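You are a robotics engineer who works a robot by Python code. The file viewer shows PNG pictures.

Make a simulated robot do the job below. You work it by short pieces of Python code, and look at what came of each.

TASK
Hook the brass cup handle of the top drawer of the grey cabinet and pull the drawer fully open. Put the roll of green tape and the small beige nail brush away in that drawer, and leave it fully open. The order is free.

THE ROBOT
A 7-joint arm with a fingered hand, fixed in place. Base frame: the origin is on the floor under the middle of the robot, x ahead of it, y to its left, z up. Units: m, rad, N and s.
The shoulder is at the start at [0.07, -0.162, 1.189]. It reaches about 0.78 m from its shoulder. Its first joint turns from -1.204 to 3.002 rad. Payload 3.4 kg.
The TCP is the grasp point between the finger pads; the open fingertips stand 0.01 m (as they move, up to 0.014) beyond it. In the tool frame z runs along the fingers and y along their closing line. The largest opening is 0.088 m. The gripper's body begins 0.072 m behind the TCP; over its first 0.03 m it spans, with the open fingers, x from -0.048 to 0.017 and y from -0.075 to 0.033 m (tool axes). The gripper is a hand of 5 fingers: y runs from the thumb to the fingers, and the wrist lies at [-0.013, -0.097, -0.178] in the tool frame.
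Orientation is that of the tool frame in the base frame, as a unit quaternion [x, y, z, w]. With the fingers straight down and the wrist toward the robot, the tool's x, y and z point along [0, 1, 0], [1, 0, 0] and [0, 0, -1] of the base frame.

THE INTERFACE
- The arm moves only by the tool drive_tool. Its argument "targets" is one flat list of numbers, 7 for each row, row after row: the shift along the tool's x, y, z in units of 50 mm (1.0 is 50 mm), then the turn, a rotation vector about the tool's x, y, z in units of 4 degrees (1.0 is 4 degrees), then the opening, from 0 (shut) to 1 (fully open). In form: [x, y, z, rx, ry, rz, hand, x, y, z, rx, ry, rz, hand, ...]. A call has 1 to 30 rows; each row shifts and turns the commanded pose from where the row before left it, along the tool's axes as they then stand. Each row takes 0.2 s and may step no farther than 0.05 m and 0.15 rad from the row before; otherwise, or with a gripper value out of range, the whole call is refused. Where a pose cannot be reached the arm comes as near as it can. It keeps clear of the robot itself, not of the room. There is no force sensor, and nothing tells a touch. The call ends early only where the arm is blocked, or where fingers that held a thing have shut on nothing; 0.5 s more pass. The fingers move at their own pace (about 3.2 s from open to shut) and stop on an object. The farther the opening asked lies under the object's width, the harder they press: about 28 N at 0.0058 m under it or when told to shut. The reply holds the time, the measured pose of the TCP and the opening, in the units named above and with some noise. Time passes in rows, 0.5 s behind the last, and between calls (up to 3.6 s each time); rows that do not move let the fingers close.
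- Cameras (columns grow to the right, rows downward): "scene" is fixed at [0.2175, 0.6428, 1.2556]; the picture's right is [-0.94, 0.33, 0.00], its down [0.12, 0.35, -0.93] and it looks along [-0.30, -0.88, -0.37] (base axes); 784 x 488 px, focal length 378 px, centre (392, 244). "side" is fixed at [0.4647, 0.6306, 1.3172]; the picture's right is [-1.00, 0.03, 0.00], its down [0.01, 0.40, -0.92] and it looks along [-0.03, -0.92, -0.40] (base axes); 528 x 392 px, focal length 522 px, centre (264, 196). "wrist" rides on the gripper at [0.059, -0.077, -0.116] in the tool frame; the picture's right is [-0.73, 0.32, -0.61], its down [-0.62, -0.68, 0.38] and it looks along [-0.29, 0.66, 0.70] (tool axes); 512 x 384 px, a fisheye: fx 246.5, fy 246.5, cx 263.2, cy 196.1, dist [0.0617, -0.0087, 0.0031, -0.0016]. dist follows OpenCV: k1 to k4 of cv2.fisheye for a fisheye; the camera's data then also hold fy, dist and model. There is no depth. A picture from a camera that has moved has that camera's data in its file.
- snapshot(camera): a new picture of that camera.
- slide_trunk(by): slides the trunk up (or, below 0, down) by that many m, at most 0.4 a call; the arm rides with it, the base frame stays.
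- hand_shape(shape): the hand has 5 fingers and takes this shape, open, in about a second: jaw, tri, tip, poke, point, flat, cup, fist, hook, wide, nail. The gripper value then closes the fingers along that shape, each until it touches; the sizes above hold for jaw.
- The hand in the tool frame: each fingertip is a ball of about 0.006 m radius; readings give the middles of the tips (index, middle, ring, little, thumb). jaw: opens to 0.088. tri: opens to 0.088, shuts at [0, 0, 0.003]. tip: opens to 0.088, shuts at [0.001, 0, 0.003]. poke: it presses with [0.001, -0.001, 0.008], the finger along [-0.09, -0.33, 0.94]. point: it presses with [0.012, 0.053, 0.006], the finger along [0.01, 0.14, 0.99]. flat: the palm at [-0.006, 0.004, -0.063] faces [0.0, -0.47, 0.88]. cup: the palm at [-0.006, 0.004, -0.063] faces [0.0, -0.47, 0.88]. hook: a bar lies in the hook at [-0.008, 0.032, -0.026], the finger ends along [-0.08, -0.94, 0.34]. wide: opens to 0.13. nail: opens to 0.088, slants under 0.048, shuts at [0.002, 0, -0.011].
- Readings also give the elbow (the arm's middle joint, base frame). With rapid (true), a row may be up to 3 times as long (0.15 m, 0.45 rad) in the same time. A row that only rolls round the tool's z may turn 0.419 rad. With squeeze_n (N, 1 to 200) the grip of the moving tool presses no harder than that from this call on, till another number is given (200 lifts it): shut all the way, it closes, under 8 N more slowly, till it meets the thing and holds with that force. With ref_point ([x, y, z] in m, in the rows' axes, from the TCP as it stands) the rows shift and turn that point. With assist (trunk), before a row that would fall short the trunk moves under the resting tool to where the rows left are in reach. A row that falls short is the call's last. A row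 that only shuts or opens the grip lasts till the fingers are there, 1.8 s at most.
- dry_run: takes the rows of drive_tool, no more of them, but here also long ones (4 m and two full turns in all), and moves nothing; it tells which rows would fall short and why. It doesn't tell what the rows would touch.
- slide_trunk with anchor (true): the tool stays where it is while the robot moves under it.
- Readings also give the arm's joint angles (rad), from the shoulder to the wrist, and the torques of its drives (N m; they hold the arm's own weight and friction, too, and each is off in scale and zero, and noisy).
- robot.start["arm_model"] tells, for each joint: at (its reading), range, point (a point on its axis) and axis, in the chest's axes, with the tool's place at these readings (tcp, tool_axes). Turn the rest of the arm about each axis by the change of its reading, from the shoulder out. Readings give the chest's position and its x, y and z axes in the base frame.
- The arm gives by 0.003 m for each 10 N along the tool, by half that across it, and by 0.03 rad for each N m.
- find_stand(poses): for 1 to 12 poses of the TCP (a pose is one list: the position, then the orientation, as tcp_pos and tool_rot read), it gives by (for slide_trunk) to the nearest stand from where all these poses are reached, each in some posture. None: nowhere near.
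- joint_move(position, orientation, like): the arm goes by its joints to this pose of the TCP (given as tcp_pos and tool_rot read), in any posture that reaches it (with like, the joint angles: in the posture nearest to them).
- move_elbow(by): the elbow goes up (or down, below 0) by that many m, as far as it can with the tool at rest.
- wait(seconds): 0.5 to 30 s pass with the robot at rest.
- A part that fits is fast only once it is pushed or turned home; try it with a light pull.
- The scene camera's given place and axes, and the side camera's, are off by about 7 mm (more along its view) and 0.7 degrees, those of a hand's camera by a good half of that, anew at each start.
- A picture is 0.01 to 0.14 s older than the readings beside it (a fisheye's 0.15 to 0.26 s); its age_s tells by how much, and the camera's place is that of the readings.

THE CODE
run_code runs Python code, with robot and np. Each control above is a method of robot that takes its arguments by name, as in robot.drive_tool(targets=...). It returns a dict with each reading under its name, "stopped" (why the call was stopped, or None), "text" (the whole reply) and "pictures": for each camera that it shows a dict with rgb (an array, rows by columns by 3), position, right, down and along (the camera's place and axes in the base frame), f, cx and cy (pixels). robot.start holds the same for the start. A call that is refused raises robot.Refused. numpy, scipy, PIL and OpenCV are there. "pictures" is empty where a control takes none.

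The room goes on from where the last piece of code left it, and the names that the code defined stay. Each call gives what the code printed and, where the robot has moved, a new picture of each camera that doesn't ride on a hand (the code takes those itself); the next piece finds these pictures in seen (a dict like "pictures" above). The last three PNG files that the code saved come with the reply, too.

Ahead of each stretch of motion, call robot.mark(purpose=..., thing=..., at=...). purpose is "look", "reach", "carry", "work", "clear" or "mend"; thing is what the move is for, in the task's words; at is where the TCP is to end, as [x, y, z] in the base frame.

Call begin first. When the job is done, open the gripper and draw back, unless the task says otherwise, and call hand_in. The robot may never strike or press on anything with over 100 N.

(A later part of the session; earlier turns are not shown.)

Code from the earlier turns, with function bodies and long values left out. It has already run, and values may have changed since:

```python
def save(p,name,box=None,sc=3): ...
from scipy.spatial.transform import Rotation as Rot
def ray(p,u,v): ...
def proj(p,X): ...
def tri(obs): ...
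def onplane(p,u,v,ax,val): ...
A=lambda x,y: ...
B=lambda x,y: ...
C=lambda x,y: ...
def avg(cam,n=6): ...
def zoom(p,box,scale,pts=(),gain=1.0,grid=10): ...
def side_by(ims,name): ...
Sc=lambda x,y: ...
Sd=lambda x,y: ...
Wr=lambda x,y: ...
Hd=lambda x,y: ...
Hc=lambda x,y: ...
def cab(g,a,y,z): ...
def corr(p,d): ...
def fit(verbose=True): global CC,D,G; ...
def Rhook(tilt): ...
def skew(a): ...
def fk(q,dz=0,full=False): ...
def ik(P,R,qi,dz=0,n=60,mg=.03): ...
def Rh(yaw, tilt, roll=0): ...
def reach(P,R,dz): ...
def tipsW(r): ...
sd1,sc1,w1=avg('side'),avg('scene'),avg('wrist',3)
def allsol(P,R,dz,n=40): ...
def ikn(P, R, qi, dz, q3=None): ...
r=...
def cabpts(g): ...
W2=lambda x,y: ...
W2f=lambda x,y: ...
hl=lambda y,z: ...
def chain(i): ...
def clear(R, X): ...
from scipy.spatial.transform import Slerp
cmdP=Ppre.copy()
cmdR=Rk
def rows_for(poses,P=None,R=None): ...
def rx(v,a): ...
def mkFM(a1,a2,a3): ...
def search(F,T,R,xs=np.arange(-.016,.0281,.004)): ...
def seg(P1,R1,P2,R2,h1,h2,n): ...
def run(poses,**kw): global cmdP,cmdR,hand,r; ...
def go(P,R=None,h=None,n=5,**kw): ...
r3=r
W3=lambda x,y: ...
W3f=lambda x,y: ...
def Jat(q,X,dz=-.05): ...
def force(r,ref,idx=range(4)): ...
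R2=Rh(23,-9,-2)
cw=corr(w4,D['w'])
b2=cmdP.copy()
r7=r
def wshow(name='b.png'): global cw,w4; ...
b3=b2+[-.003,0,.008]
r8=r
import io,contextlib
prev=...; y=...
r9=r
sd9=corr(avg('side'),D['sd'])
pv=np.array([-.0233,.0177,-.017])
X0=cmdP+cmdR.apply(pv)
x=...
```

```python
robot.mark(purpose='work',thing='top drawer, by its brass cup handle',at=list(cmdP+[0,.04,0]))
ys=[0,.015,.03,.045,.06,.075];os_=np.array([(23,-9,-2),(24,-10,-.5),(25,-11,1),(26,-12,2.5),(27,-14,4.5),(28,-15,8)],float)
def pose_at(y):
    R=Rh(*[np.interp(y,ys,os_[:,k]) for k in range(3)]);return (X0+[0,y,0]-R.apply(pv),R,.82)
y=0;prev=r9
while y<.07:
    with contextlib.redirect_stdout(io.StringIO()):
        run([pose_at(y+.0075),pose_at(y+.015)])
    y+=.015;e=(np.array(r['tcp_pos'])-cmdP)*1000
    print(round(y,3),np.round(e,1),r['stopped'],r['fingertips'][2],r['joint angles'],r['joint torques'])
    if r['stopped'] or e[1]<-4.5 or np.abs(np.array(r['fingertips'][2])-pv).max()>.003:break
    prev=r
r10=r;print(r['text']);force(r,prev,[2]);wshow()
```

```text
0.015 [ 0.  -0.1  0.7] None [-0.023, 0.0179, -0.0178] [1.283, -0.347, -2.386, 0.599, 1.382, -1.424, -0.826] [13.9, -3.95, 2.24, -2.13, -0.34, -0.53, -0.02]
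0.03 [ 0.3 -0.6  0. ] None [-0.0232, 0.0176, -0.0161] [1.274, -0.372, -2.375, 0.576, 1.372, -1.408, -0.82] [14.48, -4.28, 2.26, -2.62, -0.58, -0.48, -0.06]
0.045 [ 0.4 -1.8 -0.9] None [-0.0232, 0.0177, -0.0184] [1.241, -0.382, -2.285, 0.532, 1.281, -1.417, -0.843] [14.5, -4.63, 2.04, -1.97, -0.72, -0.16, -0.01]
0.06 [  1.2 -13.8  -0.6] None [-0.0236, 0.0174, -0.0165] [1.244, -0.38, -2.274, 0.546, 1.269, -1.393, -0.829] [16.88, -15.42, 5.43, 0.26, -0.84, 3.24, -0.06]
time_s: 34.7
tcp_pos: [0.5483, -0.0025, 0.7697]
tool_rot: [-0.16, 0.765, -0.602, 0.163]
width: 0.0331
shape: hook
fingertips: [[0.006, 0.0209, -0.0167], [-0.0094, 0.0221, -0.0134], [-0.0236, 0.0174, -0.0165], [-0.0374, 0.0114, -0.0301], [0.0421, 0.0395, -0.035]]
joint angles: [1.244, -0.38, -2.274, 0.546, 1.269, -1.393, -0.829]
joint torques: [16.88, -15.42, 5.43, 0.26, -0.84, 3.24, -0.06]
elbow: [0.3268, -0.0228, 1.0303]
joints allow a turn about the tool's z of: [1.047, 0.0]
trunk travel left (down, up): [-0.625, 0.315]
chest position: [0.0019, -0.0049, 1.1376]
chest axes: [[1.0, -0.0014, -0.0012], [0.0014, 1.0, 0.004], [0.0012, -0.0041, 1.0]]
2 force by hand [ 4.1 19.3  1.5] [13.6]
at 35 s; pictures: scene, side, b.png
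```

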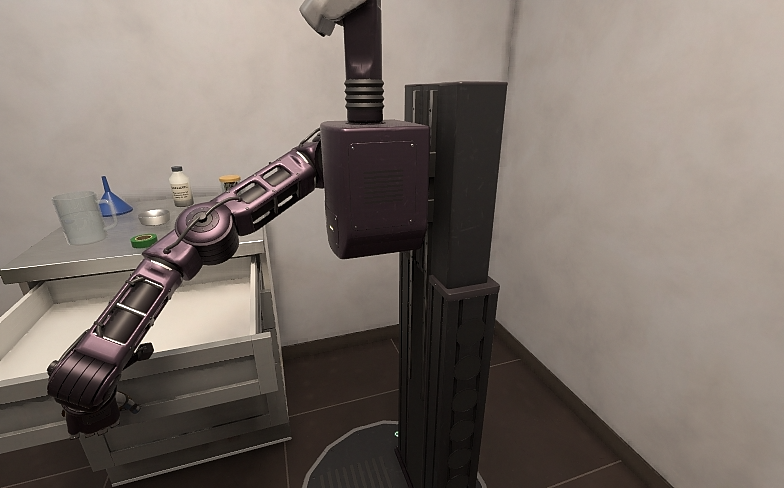

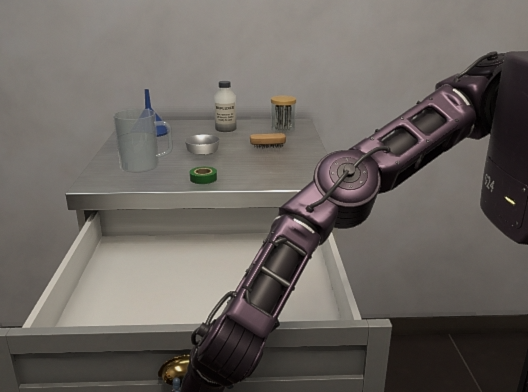

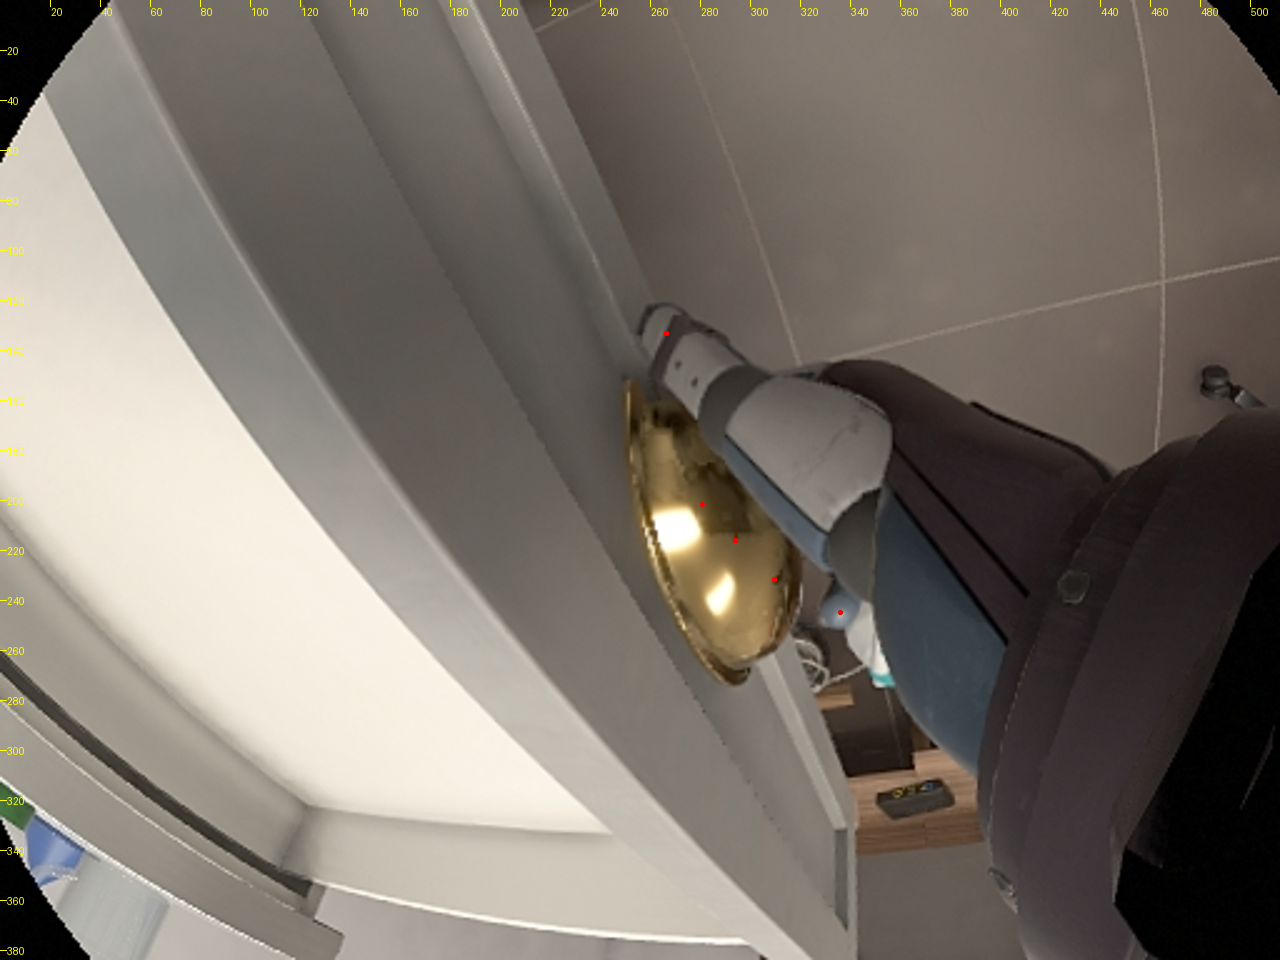

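```python
sd10=corr(avg('side'),D['sd']);sc10=corr(avg('scene'),D['sc'])
Xs=X0+[0,.047,0];print('ring',Xs)
camT=np.array([.059,-.077,-.116])
key=[([0,.004,0],(27,-14,4.5)),([0,0,-.002],(27,-14,4.5)),([0,0,-.008],(27,-14,4.5)),([0,.0005,-.016],(27,-14,4.5)),([0,.003,-.023],(27,-15,5)),
([0,.014,-.025],(28,-16,6)),([0,.030,-.024],(29,-18,8)),([0,.044,-.017],(30,-20,10)),([0,.052,.003],(31,-23,12)),([0,.053,.035],(31,-26,14)),([0,.052,.07],(31,-29,16)),([0,.048,.105],(31,-32,18)),([0,.04,.135],(31,-35,20)),([0,.03,.155],(31,-37,22))]
ps=[(Xs+d-Rh(*o).apply(pv),Rh(*o),.82) for d,o in key]
q=np.array(r10['joint angles'])
for P,R,_ in ps:
    q,e=ik(P,R,q,-.05,mg=-.02)
    print(np.round(P+R.apply(camT),3),np.round(P+R.apply(r3['fingertips'][0]),3),np.round(P+R.apply(r3['fingertips'][4]),3),np.round(q,2),round(e,4))
print(robot.dry_run(targets=rows_for(ps))['text'])
qout=q
def Rd(az,lean=0): # fingers down, tool y at azimuth az
    return Rot.from_euler('z',az,degrees=True)*Rot.from_matrix(np.array([[0,1,0],[1,0,0],[0,0,-1]]).T)*Rot.from_euler('x',lean,degrees=True)
for az in(0,-30,-60,-90):
    qq,e=ikn(np.array([.56,-.48,.885]),Rd(az),np.array([1.3,.8,-1.5,1.2,.9,-1,1.2]),-.05);print('tape',az,np.round(qq,2),round(e,4),np.round(fk(qq,-.05,True)[2][3],2))
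qq,e=ikn(np.array([.405,-.70,.895]),Rd(-90),qq,-.05);print('brush',np.round(qq,2),round(e,4),np.round(fk(qq,-.05,True)[2][3],2))
c1=corr(w1,D['w'])
th=np.linspace(0,2*np.pi,24,endpoint=False)
def circ(c,r_,z):return np.stack([c[0]+r_*np.cos(th),c[1]+r_*np.sin(th),z+0*th],1)
tc,_=tri([(c1,200+378/5,100+744/5),(CC['sd'],*Sd(652,314)[1:]),(CC['sc'],*Sc(575,270)[1:])]);print(tc,_)
M=np.r_[circ(tc,.0305,tc[2]),circ(tc,.0305,.8705)]
side_by([zoom(c1,(245,220,305,280),10,proj(c1,M),1.2),zoom(sd10,(175,145,235,205),10,proj(sd10,M),1.2)],'a.png')
```

```text
ring [0.5593 0.0278 0.7591]
[0.445 0.056 0.868] [0.532 0.02  0.755] [0.492 0.024 0.735] [ 1.29 -0.34 -2.26  0.67  1.27 -1.37 -0.76] 0.0
[0.445 0.052 0.866] [0.532 0.016 0.753] [0.492 0.02  0.733] [ 1.29 -0.32 -2.27  0.69  1.26 -1.37 -0.75] 0.0001
[0.445 0.052 0.86 ] [0.532 0.016 0.747] [0.492 0.02  0.727] [ 1.27 -0.34 -2.27  0.65  1.26 -1.36 -0.77] 0.0
[0.445 0.052 0.852] [0.532 0.016 0.739] [0.492 0.021 0.719] [ 1.23 -0.35 -2.28  0.58  1.25 -1.34 -0.79] 0.0
[0.445 0.052 0.846] [0.532 0.019 0.732] [0.492 0.023 0.712] [ 1.21 -0.36 -2.28  0.55  1.25 -1.32 -0.8 ] 0.0
[0.444 0.059 0.843] [0.532 0.029 0.729] [0.492 0.034 0.709] [ 1.2  -0.38 -2.28  0.53  1.25 -1.29 -0.81] 0.0002
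[0.442 0.067 0.843] [0.533 0.045 0.729] [0.493 0.049 0.709] [ 1.21 -0.39 -2.27  0.55  1.24 -1.26 -0.79] 0.0
[0.44  0.073 0.849] [0.533 0.059 0.735] [0.493 0.063 0.715] [ 1.25 -0.37 -2.25  0.63  1.24 -1.23 -0.74] 0.0
[0.44  0.071 0.868] [0.534 0.067 0.754] [0.494 0.071 0.734] [ 1.35 -0.31 -2.22  0.83  1.24 -1.22 -0.66] 0.0002
[0.44  0.064 0.899] [0.534 0.068 0.785] [0.494 0.073 0.765] [ 1.46 -0.23 -2.17  1.02  1.25 -1.21 -0.59] 0.0001
[0.44  0.055 0.932] [0.534 0.067 0.819] [0.494 0.073 0.799] [ 1.56 -0.15 -2.13  1.18  1.26 -1.21 -0.54] 0.0001
[0.44  0.043 0.965] [0.534 0.063 0.853] [0.494 0.07  0.834] [ 1.64 -0.07 -2.08  1.31  1.28 -1.2  -0.52] 0.0
[0.44  0.027 0.992] [0.534 0.055 0.883] [0.494 0.063 0.863] [ 1.71  0.01 -2.04  1.42  1.29 -1.18 -0.52] 0.0
[0.439 0.011 1.009] [0.535 0.046 0.902] [0.495 0.053 0.882] [ 1.75  0.08 -2.02  1.51  1.28 -1.15 -0.51] 0.0
every row is in reach
fingertips at the last pose, as now bent (base frame): [[0.536, 0.045, 0.901], [0.55, 0.051, 0.903], [0.559, 0.057, 0.914], [0.564, 0.067, 0.931], [0.495, 0.051, 0.883]]
tape 0 [ 1.18  1.17 -1.24  1.08  1.54 -0.83 -0.15] 0.0001 [ 0.21 -0.44  1.09]
tape -30 [ 1.32  1.18 -1.48  1.27  1.07 -0.91  0.8 ] 0.0 [ 0.21 -0.44  1.11]
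tape -60 [ 1.4   1.06 -1.58  1.23  0.9  -1.22  1.39] 0.0 [ 0.24 -0.42  1.11]
tape -90 [ 1.59  0.85 -1.96  0.97  1.14 -1.38  1.82] 0.0 [ 0.29 -0.38  1.13]
brush [ 1.58  1.27 -1.95  0.77  1.21 -1.05  1.28] 0.0 [ 0.19 -0.45  1.13]
[ 0.56   -0.4815  0.89  ] [array([-0.1,  0. ]), array([-0. , -0.3]), array([0. , 0.2])]
at 35 s; pictures: scene, side, a.png
```

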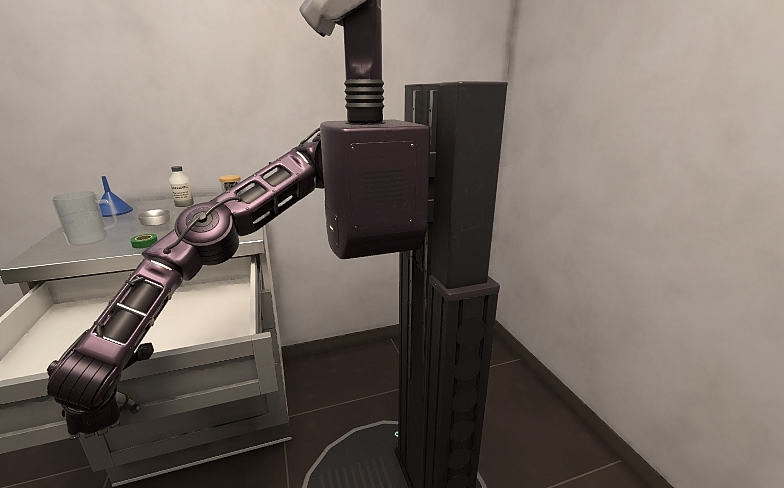

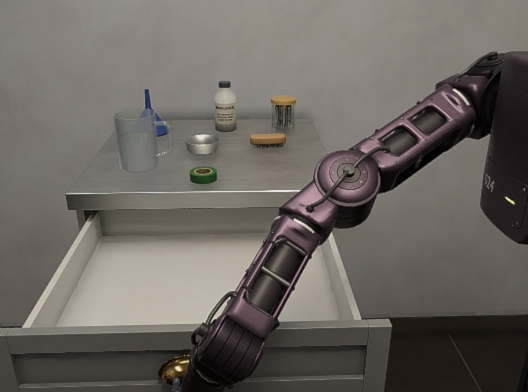

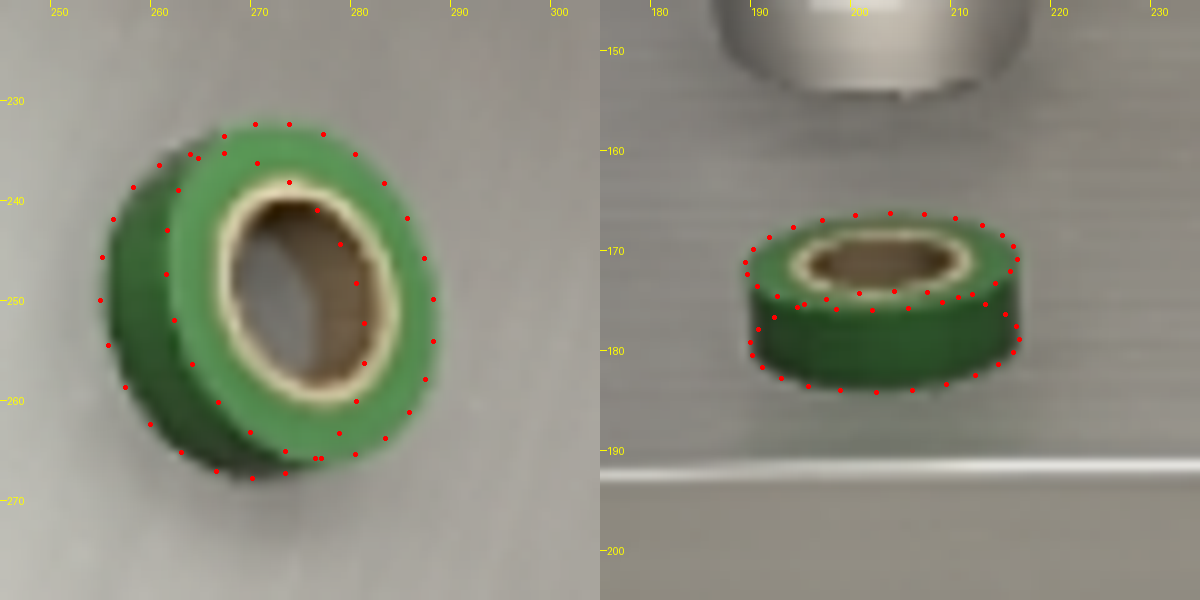

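```python
R=Rh(31,-38,23);ps.append((Xs+[0,.02,.17]-R.apply(pv),R,.82))
robot.mark(purpose='clear',thing='brass cup handle of the top drawer',at=list(ps[-1][0]))
run(ps);r11=r;wshow();w11=cw
```

```text
time_s: 38.3
tcp_pos: [0.5542, 0.016, 0.9208]
tool_rot: [-0.151, 0.872, -0.366, 0.286]
width: 0.0324
shape: hook
fingertips: [[0.0071, 0.02, -0.018], [-0.0094, 0.0221, -0.0134], [-0.0241, 0.0179, -0.0184], [-0.0376, 0.0104, -0.0281], [0.0421, 0.0395, -0.035]]
joint angles: [1.71, 0.159, -1.904, 1.559, 1.22, -1.229, -0.541]
joint torques: [12.25, 0.1, 4.98, -1.19, 0.0, -0.08, 0.03]
elbow: [0.3773, -0.1821, 1.1711]
joints allow a turn about the tool's z of: [1.047, -1.047]
trunk travel left (down, up): [-0.625, 0.315]
chest position: [0.0025, -0.0014, 1.1388]
chest axes: [[1.0, 0.0, -0.0012], [0.0, 1.0, 0.0008], [0.0012, -0.0008, 1.0]]
stopped None err mm [ 2.   0.7 -2.4] deg [-0.02  0.14 -0.07]
at 38 s; pictures: scene, side, b.png
```

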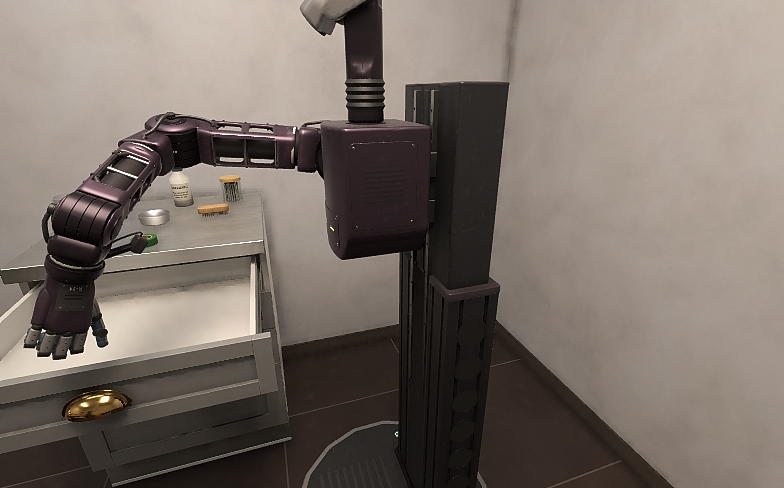

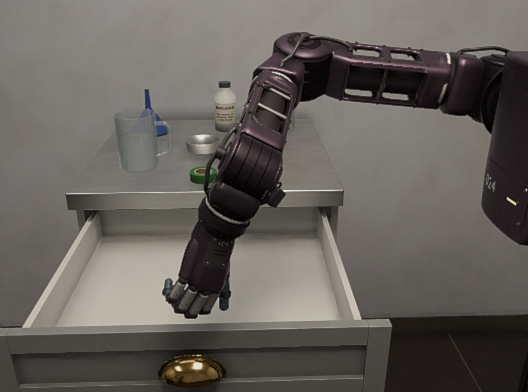

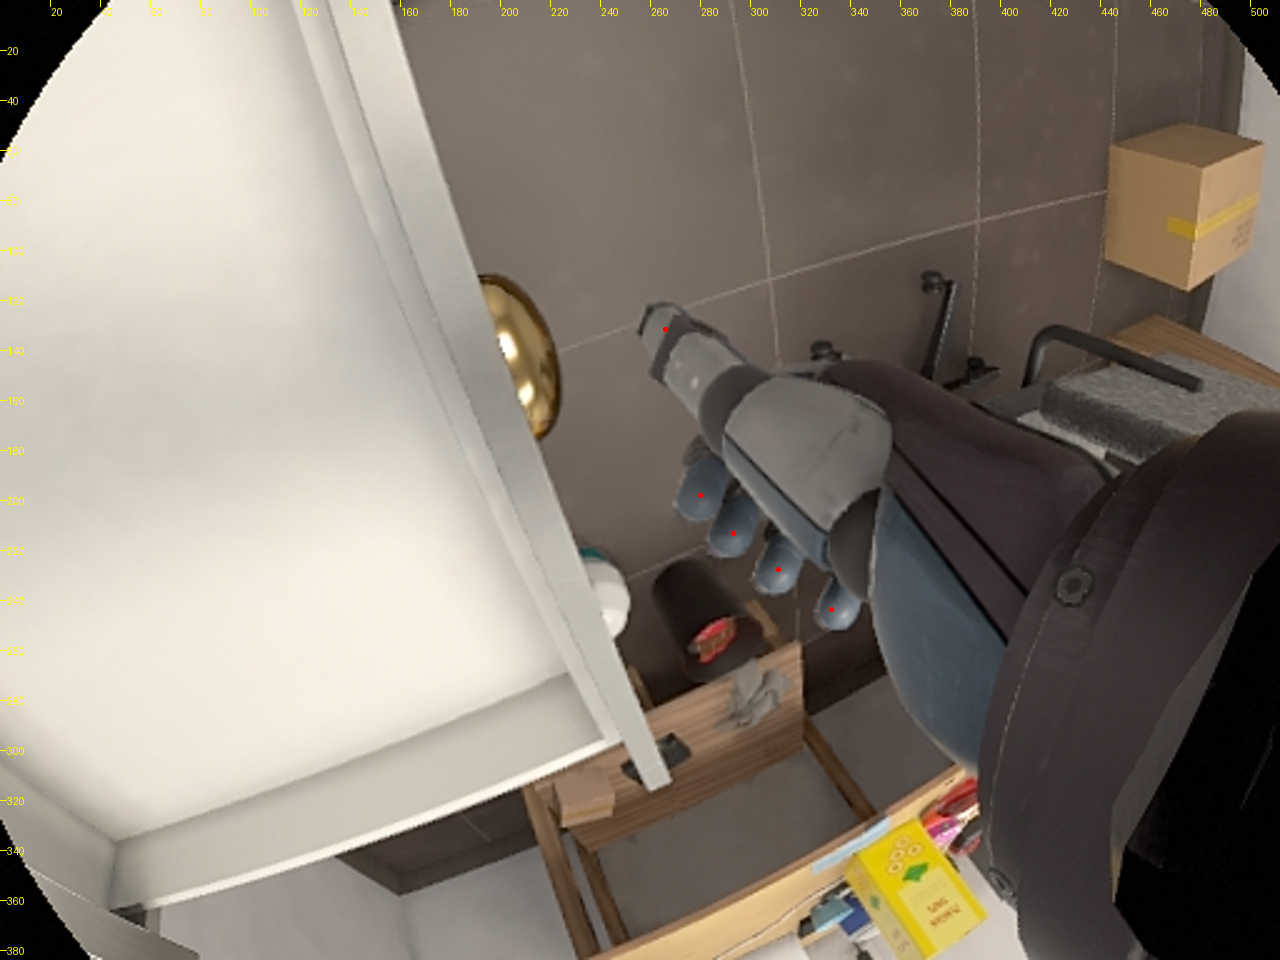

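```python
sd11=corr(avg('side'),D['sd']);sc11=corr(avg('scene'),D['sc'])
side_by([zoom(sd10,(345,305,400,345),11,(),1.5),zoom(sd11,(345,305,400,345),11,(),1.5)],'a.png')
print('floor back corner',tri([(w11,117/2.5,842/2.5),(sd11,102,236.5)]))
print('floor front corner',onplane(w11,568/2.5,672/2.5,0,.806))
print('front top corner',onplane(w11,671/2.5,781/2.5,0,.8457))
print('jug handle',tri([(CC['sd'],*Sd(517,170)[1:]),(CC['sc'],*Sc(462,180)[1:])]),'jug base front',onplane(CC['sd'],*Sd(368,318)[1:],2,.87))
Rt=Rd(-55);Pt=np.array([.560,-.4815,.886])-Rt.apply([-.001,0,0])
Pt0=Pt+[-.005,.012,.075]
qt,e=ikn(Pt0,Rt,np.array([1.5,1.06,-1.55,1.3,.9,-1.15,1.3]),-.05);print(qt,e)
qa=np.array(r11['joint angles'])
for t in np.linspace(0,1,11):
    P,M,pts,_=fk(qa+(qt-qa)*t,-.05,True)
    print(round(t,1),np.round(P,3),'fing',np.round(P+M@[0,.056,.006],3),'thumb',np.round(P+M@[0,-.056,.006],3),'elb',np.round(pts[3],3))
```

```text
floor back corner (array([ 0.8064, -0.4838,  0.7259]), [array([-0. ,  0.1]), array([0. , 0.1])])
floor front corner [ 0.806  -0.032   0.7288]
front top corner [0.8457 0.0035 0.8277]
jug handle (array([ 0.6343, -0.5541,  0.9424]), [array([-0.1,  0.7]), array([ 0.1, -0.6])]) jug base front [ 0.7151 -0.5306  0.87  ]
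[ 1.6946  1.1205 -1.7595  1.3541  1.0209 -1.2909  1.296 ] 2.4274244802535734e-05
0.0 [0.553 0.016 0.922] fing [0.553 0.051 0.878] thumb [ 0.559 -0.025  0.959] elb [ 0.378 -0.184  1.173]
0.1 [ 0.571 -0.028  0.928] fing [0.583 0.01  0.888] thumb [ 0.564 -0.074  0.96 ] elb [ 0.374 -0.214  1.172]
0.2 [ 0.585 -0.074  0.933] fing [ 0.609 -0.037  0.897] thumb [ 0.565 -0.119  0.96 ] elb [ 0.368 -0.243  1.171]
0.3 [ 0.595 -0.121  0.937] fing [ 0.63  -0.088  0.906] thumb [ 0.562 -0.161  0.959] elb [ 0.359 -0.271  1.17 ]
0.4 [ 0.602 -0.168  0.941] fing [ 0.646 -0.144  0.915] thumb [ 0.558 -0.2    0.957] elb [ 0.348 -0.298  1.168]
0.5 [ 0.604 -0.216  0.944] fing [ 0.655 -0.202  0.924] thumb [ 0.553 -0.236  0.955] elb [ 0.333 -0.324  1.166]
0.6 [ 0.603 -0.265  0.948] fing [ 0.657 -0.264  0.932] thumb [ 0.548 -0.272  0.953] elb [ 0.317 -0.349  1.164]
0.7 [ 0.598 -0.315  0.951] fing [ 0.652 -0.327  0.939] thumb [ 0.543 -0.307  0.952] elb [ 0.298 -0.372  1.162]
0.8 [ 0.589 -0.366  0.954] fing [ 0.639 -0.39   0.945] thumb [ 0.538 -0.343  0.952] elb [ 0.277 -0.392  1.159]
0.9 [ 0.575 -0.417  0.958] fing [ 0.618 -0.454  0.95 ] thumb [ 0.532 -0.382  0.953] elb [ 0.254 -0.411  1.156]
1.0 [ 0.556 -0.469  0.961] fing [ 0.588 -0.515  0.955] thumb [ 0.524 -0.423  0.955] elb [ 0.229 -0.428  1.153]
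at 38 s; pictures: a.png
```

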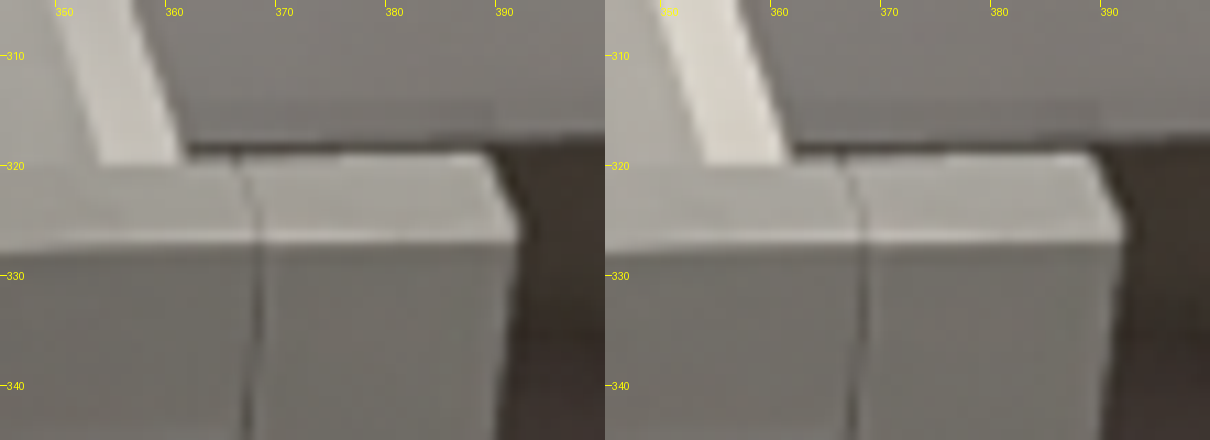

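```python
Rt=Rd(-58);Pt=np.array([.560,-.4815,.886])-Rt.apply([-.001,0,0])
Pt0=Pt+[-.006,.012,.07]
qt,e=ikn(Pt0,Rt,np.array([1.7,1.1,-1.85,1.3,1.1,-1.2,1.3]),-.05)
robot.mark(purpose='reach',thing='roll of green tape',at=list(Pt))
r=robot.hand_shape(shape='tri')
r=robot.joint_move(position=list(Pt0),orientation=list(Rt.as_quat()),like=list(qt));print(r['text'])
cmdP,cmdR,hand=Pt0.copy(),Rt,1.0
r12=r;print(tipsW(r));w12=corr(avg('wrist',3),D['w'])
M=np.r_[circ(tc,.030,tc[2]),circ(tc,.030,.8705)]
zoom(w12,(0,0,512,384),2.5,list(proj(w12,M))+list(proj(w12,tipsW(r))),1.2,20).save('b.png')
```

```text
time_s: 41.7
tcp_pos: [0.5554, -0.4689, 0.9562]
tool_rot: [0.961, 0.276, 0.002, -0.001]
width: 0.0813
shape: tri
fingertips: [[0.008, 0.0499, 0.0025], [-0.0068, 0.0508, 0.0025], [-0.0209, -0.0055, -0.0468], [-0.0316, -0.0062, -0.0514], [-0.0002, -0.0504, 0.0009]]
joint angles: [1.784, 1.1, -1.909, 1.358, 1.059, -1.276, 1.384]
joint torques: [9.67, -1.78, 4.75, -0.62, -0.31, 0.03, 0.02]
elbow: [0.2339, -0.4219, 1.1651]
trunk travel left (down, up): [-0.625, 0.315]
chest position: [0.0007, -0.0029, 1.1379]
chest axes: [[1.0, 0.0, -0.0008], [0.0, 1.0, 0.0023], [0.0008, -0.0023, 1.0]]
[[ 0.5887 -0.5069  0.9537]
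 [ 0.5766 -0.5156  0.9536]
 [ 0.5346 -0.4755  1.0029]
 [ 0.5252 -0.4806  1.0075]
 [ 0.5285 -0.4263  0.9553]]
at 42 s; pictures: scene, side, b.png
```

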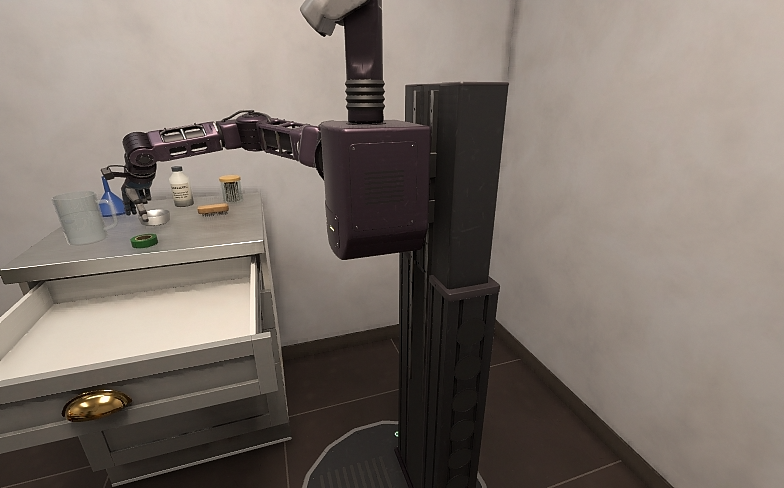

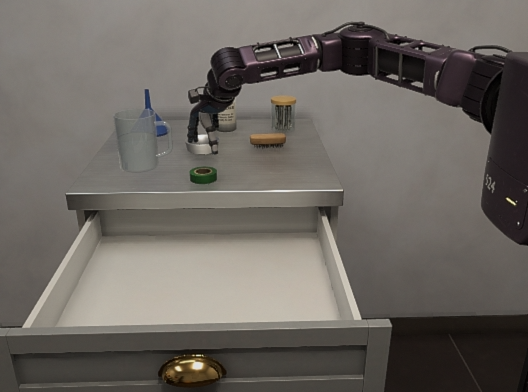

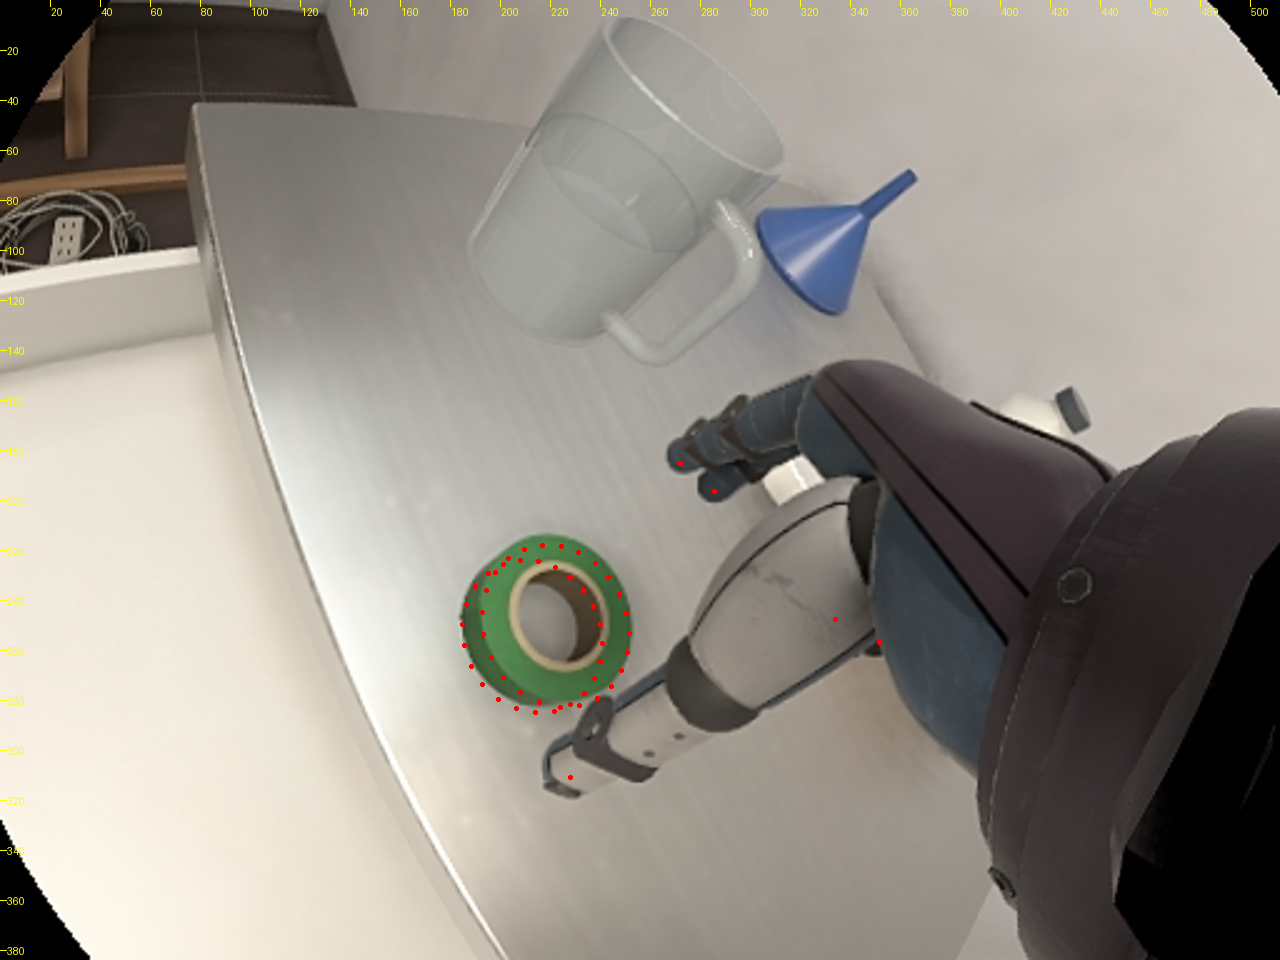

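```python
print(onplane(w12,559/2.5,616/2.5,2,.89))
Pt=np.array([.5615,-.481,.8855])
robot.mark(purpose='reach',thing='roll of green tape',at=list(Pt))
ps=[(Pt+np.array([-.007,.012,0])*a+[0,0,h],Rt,1.0) for a,h in[(.7,.060),(.35,.043),(.1,.026),(0,.012),(0,.004),(0,0)]]+[(Pt,Rt,.55)]
run(ps,squeeze_n=12);r13=r;print(tipsW(r));wshow()
zoom(avg('side',3),(150,90,270,210),8,(),1.4).save('a.png')
```

```text
[ 0.5627 -0.4825  0.89  ]
time_s: 45.6
tcp_pos: [0.561, -0.4802, 0.8852]
tool_rot: [0.961, 0.278, 0.001, -0.001]
width: 0.0541
shape: tri
fingertips: [[0.0085, 0.0343, 0.0033], [-0.0068, 0.0344, 0.0037], [-0.0207, -0.0055, -0.052], [-0.0299, -0.0071, -0.0558], [0.0003, -0.032, 0.0033]]
joint angles: [1.609, 1.061, -1.913, 1.251, 1.018, -1.108, 1.435]
joint torques: [10.32, -0.35, 4.68, -0.89, -0.2, 0.06, 0.08]
elbow: [0.2426, -0.4189, 1.1358]
joints allow a turn about the tool's z of: [0.873, -1.571]
trunk travel left (down, up): [-0.625, 0.315]
chest position: [0.0006, -0.0031, 1.1379]
chest axes: [[1.0, 0.0, -0.0008], [0.0, 1.0, 0.0024], [0.0008, -0.0024, 1.0]]
stopped None err mm [-0.5  0.8 -0.3] deg [ 0.14 -0.08  0.27]
[[ 0.5865 -0.5047  0.8819]
 [ 0.5736 -0.5129  0.8814]
 [ 0.5405 -0.4867  0.9372]
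 [ 0.5319 -0.4903  0.9409]
 [ 0.5442 -0.453   0.8819]]
at 46 s; pictures: scene, side, b.png, a.png
```

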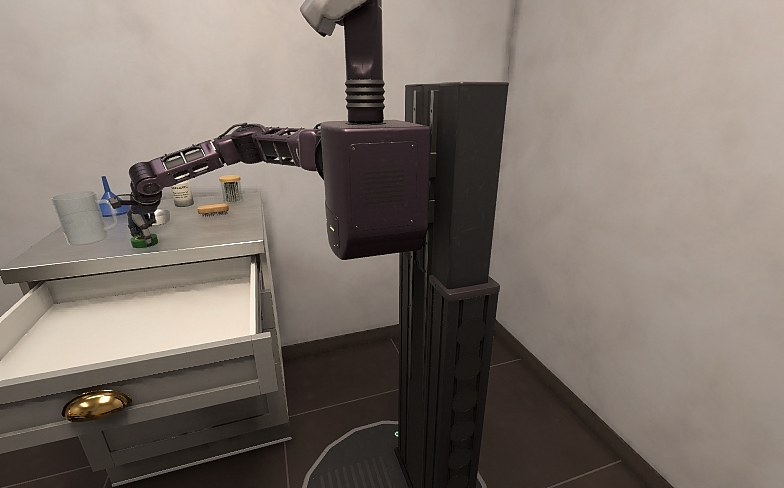

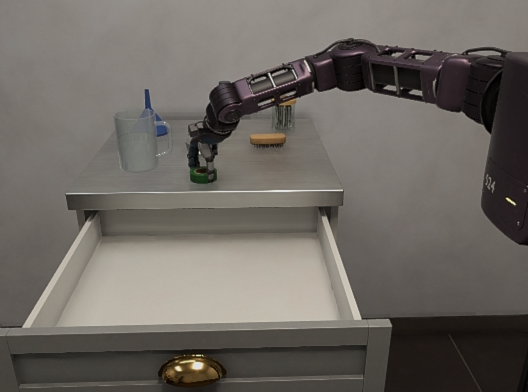

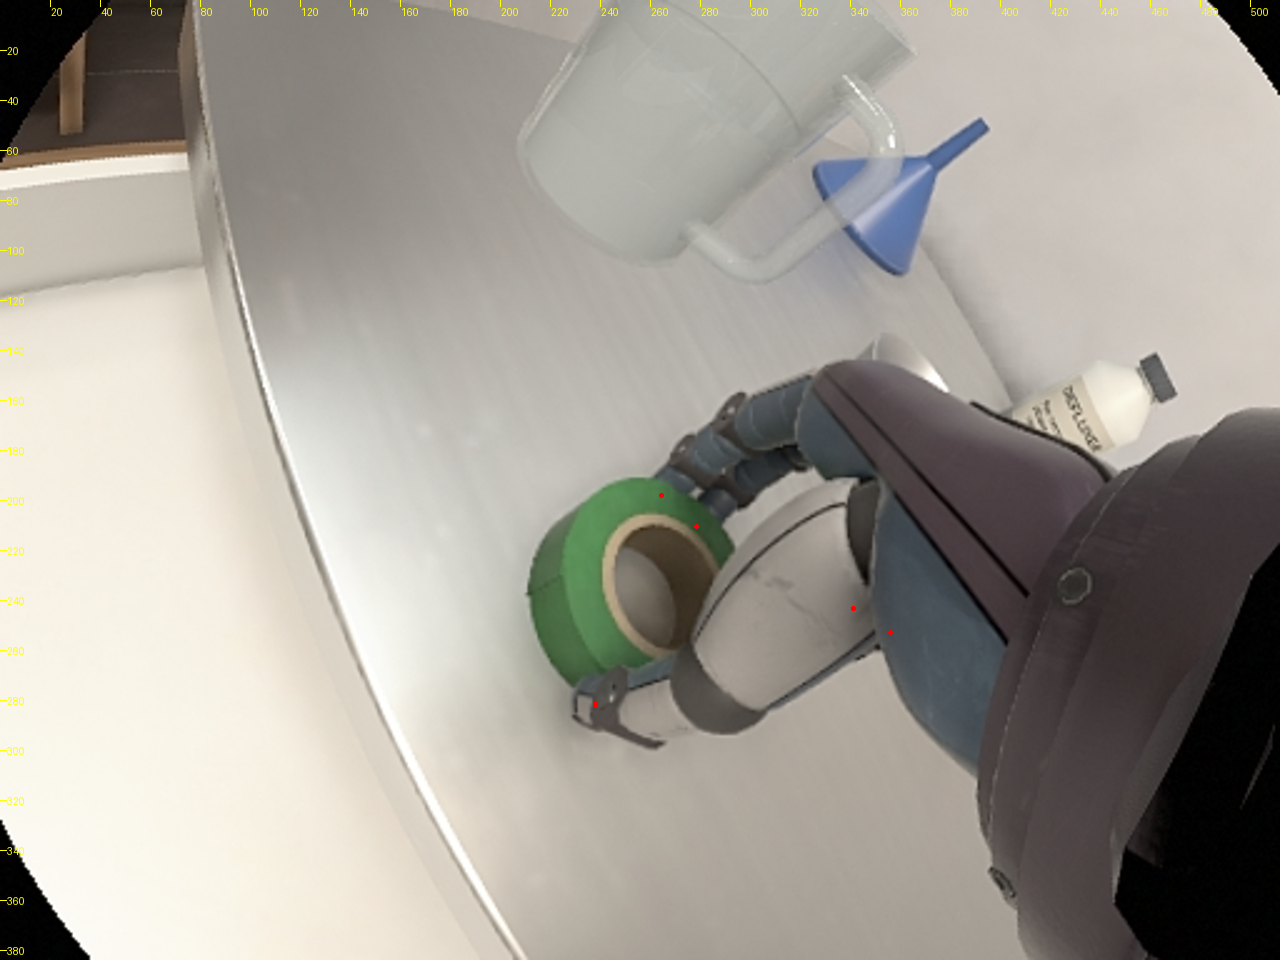

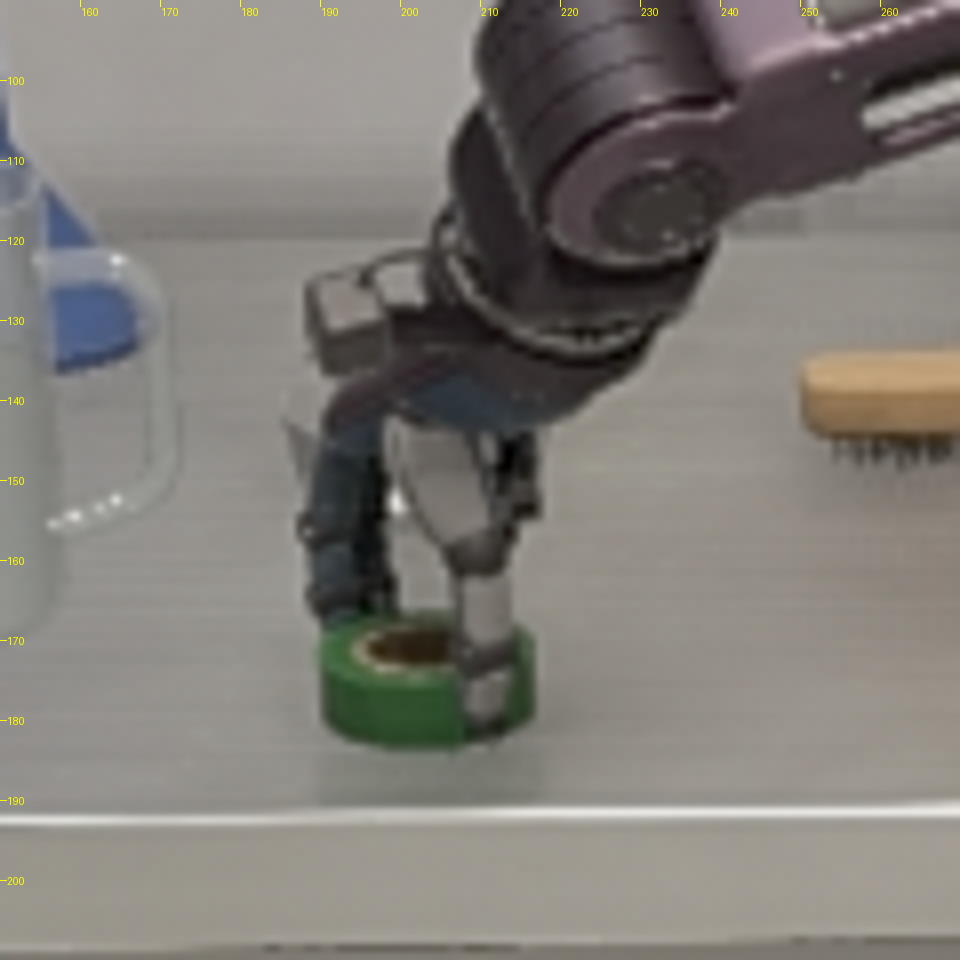

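```python
from scipy.interpolate import BSpline
def curve(ctrl,R1,R2,h,n):
    ctrl=np.array(ctrl,float);k=2;m=len(ctrl)
    sp=BSpline(np.r_[[0]*k,np.linspace(0,1,m-k+1),[1]*k],ctrl,k)
    u=np.linspace(0,1,400);X=sp(u);L=np.r_[0,np.cumsum(np.linalg.norm(np.diff(X,axis=0),axis=1))]
    sl=Slerp([0,1],Rot.concatenate([R1,R2]));out=[]
    for i in range(1,n+1):
        t=i/n;t=.1*t+.9*(3*t*t-2*t**3);t=min(t,1)
        out.append((sp(np.interp(t*L[-1],L,u)),sl(t),h))
    return out
Pd=np.array([.56,-.265,.7415]);Rp=Rd(-50)
ps=curve([Pt,Pt+[0,0,.055],[.56,-.36,.94],[.56,-.265,.89],[.56,-.265,.80],Pd],Rt,Rp,.55,16)
x=robot.dry_run(targets=rows_for(ps));print(x['text'])
if x['text'].startswith('every'):
    robot.mark(purpose='carry',thing='roll of green tape',at=list(Pd))
    run(ps);r14=r;force(r,r13,[1]);wshow()
    c=corr(avg('side',3),D['sd'])
    zoom(c,(130,190,270,310),8,proj(c,circ(Pd,.03,.7265)),1.2).save('a.png')
```

```text
every row is in reach
fingertips at the last pose, as now bent (base frame): [[0.588, -0.286, 0.739], [0.577, -0.296, 0.739], [0.54, -0.274, 0.794], [0.533, -0.279, 0.798], [0.54, -0.241, 0.739]]
time_s: 49.1
tcp_pos: [0.5613, -0.2625, 0.7433]
tool_rot: [0.94, 0.34, 0.001, -0.001]
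width: 0.0545
shape: tri
fingertips: [[0.0076, 0.034, 0.0037], [-0.0068, 0.0344, 0.0037], [-0.0206, -0.0042, -0.0543], [-0.0311, -0.0046, -0.0586], [0.0003, -0.032, 0.0033]]
joint angles: [1.414, 0.637, -2.128, 1.407, 0.813, -1.124, 2.089]
joint torques: [9.24, 0.3, 3.12, -0.37, 0.24, 0.14, 0.07]
elbow: [0.3277, -0.3263, 1.0845]
joints allow a turn about the tool's z of: [1.047, -2.269]
trunk travel left (down, up): [-0.625, 0.315]
chest position: [-0.0003, -0.0021, 1.138]
chest axes: [[1.0, 0.0, -0.0004], [0.0, 1.0, 0.0014], [0.0004, -0.0014, 1.0]]
stopped None err mm [1.3 2.5 1.8] deg [ 0.15 -0.07 -0.23]
1 force by hand [-0.8 -0.6 -3.3] [8.8]
at 49 s; pictures: scene, side, b.png, a.png
```

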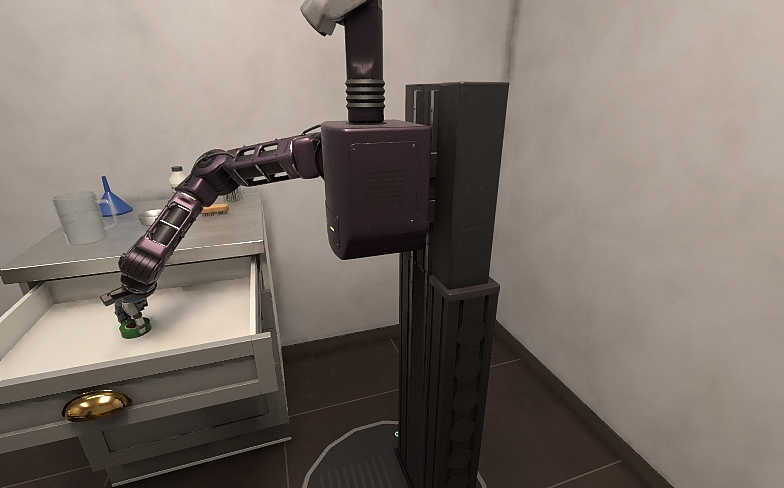

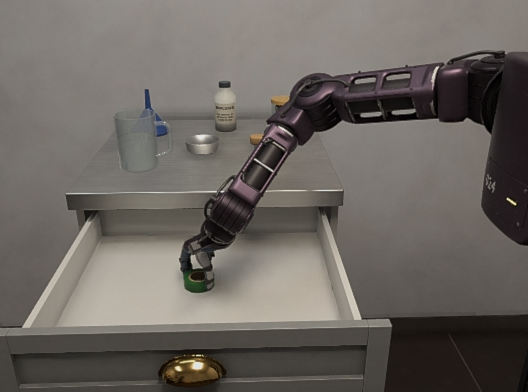

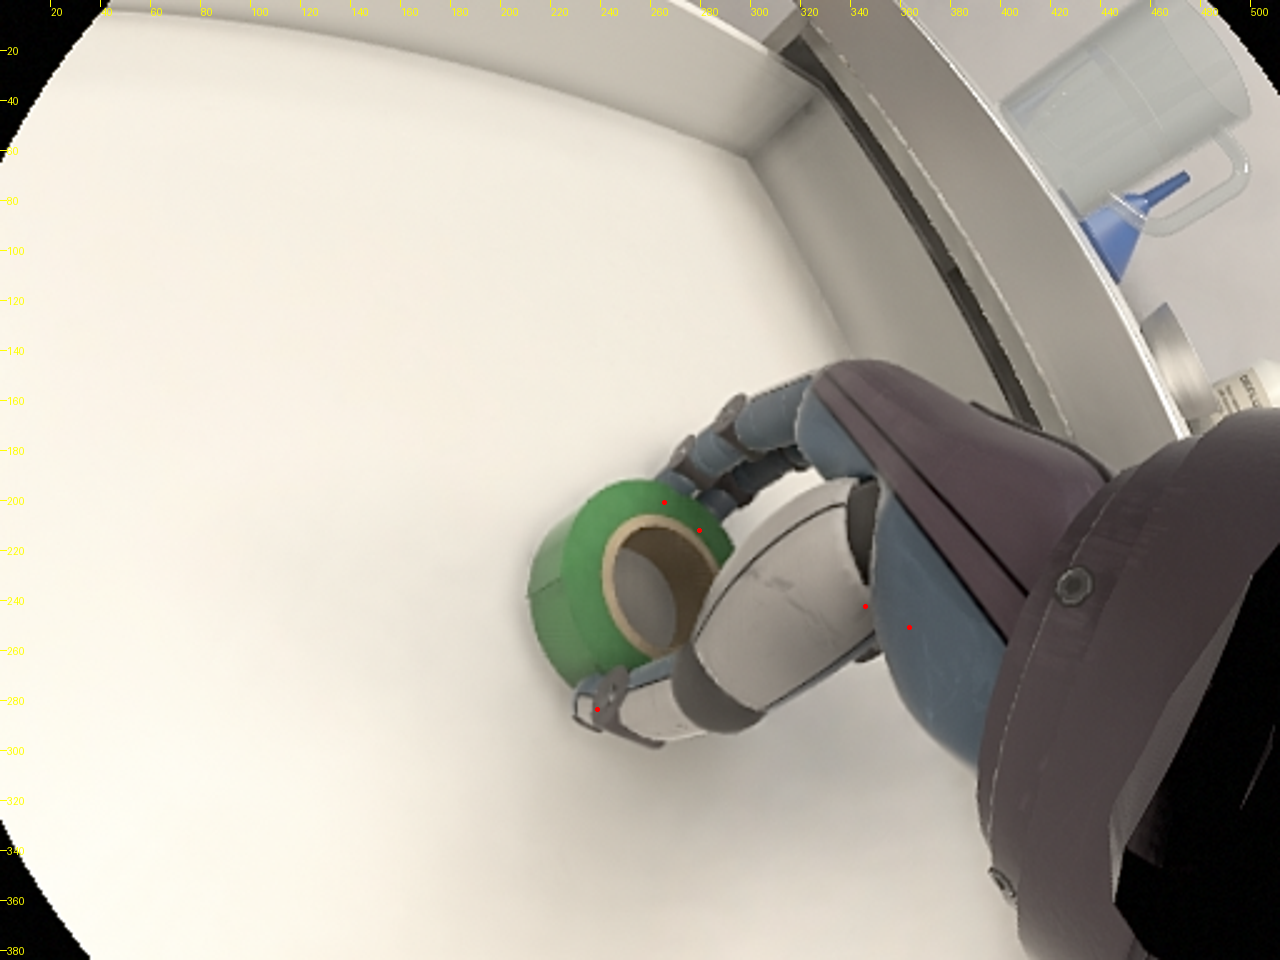

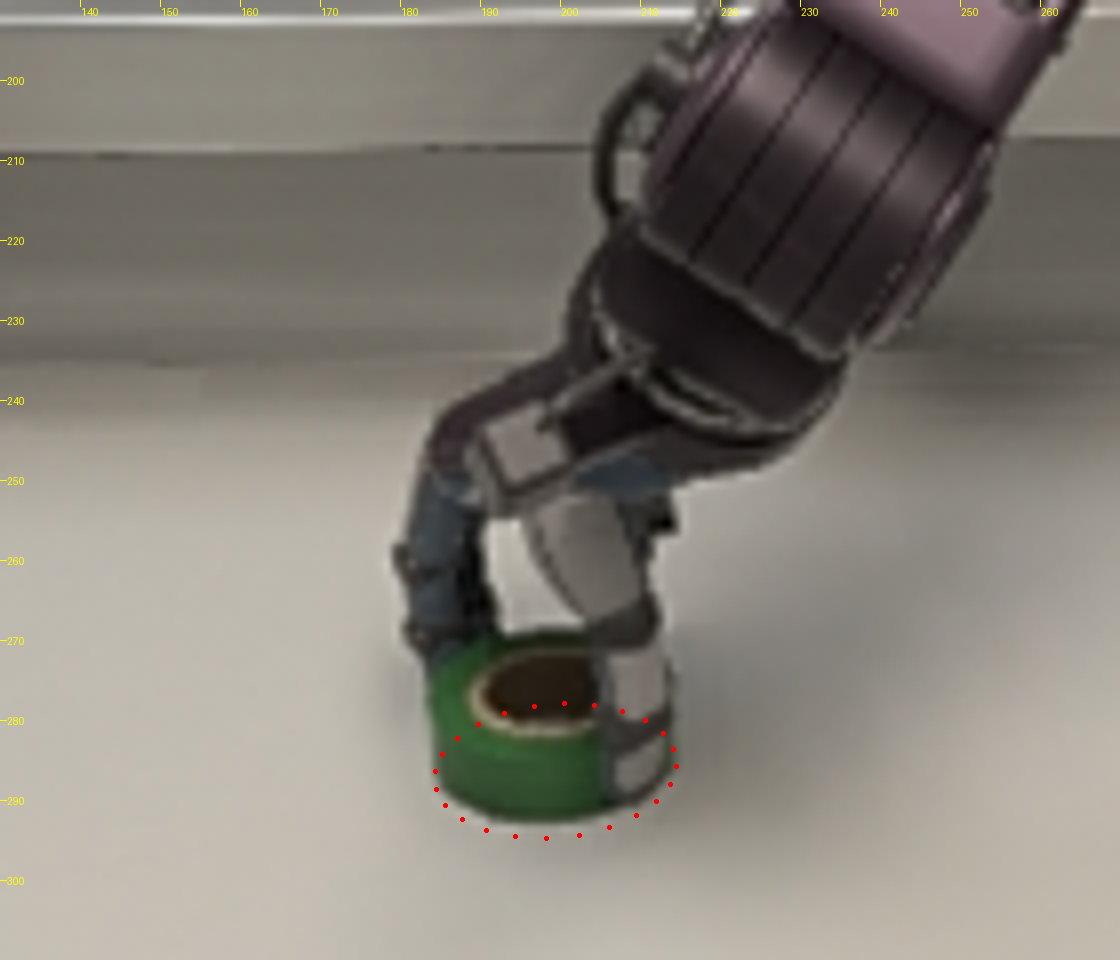

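```python
w14=cw
print(tri([(w11,117/2.5,842/2.5),(sd11,102,236.5),(w14,747/2.5,160/2.5)]),onplane(w14,747/2.5,160/2.5,0,.806))
run([(Pd+[0,0,-.002],Rp,.55)]);r15=r;force(r,r14,[1])
```

```text
(array([ 0.8042, -0.4766,  0.7293]), [array([1.2, 0.3]), array([0. , 0.3]), array([1.5, 1. ])]) [ 0.806  -0.4742  0.729 ]
time_s: 49.4
tcp_pos: [0.5613, -0.2626, 0.7428]
tool_rot: [0.94, 0.34, 0.002, -0.001]
width: 0.0545
shape: tri
fingertips: [[0.0076, 0.034, 0.0037], [-0.0068, 0.0344, 0.0037], [-0.0206, -0.0042, -0.0543], [-0.0311, -0.0046, -0.0586], [0.0008, -0.033, 0.003]]
joint angles: [1.41, 0.637, -2.126, 1.401, 0.812, -1.121, 2.091]
joint torques: [7.48, 0.19, 2.35, -0.37, 0.38, 0.24, 0.01]
elbow: [0.3276, -0.3249, 1.0785]
joints allow a turn about the tool's z of: [1.047, -2.269]
trunk travel left (down, up): [-0.625, 0.315]
chest position: [-0.001, -0.0015, 1.1379]
chest axes: [[1.0, 0.0, 0.0003], [0.0, 1.0, 0.0011], [-0.0003, -0.0011, 1.0]]
stopped None err mm [1.3 2.4 3.3] deg [ 0.19 -0.18 -0.23]
1 force by hand [ 0.8 -0.8 -3.6] [2.6]
at 49 s; pictures: scene, side
```

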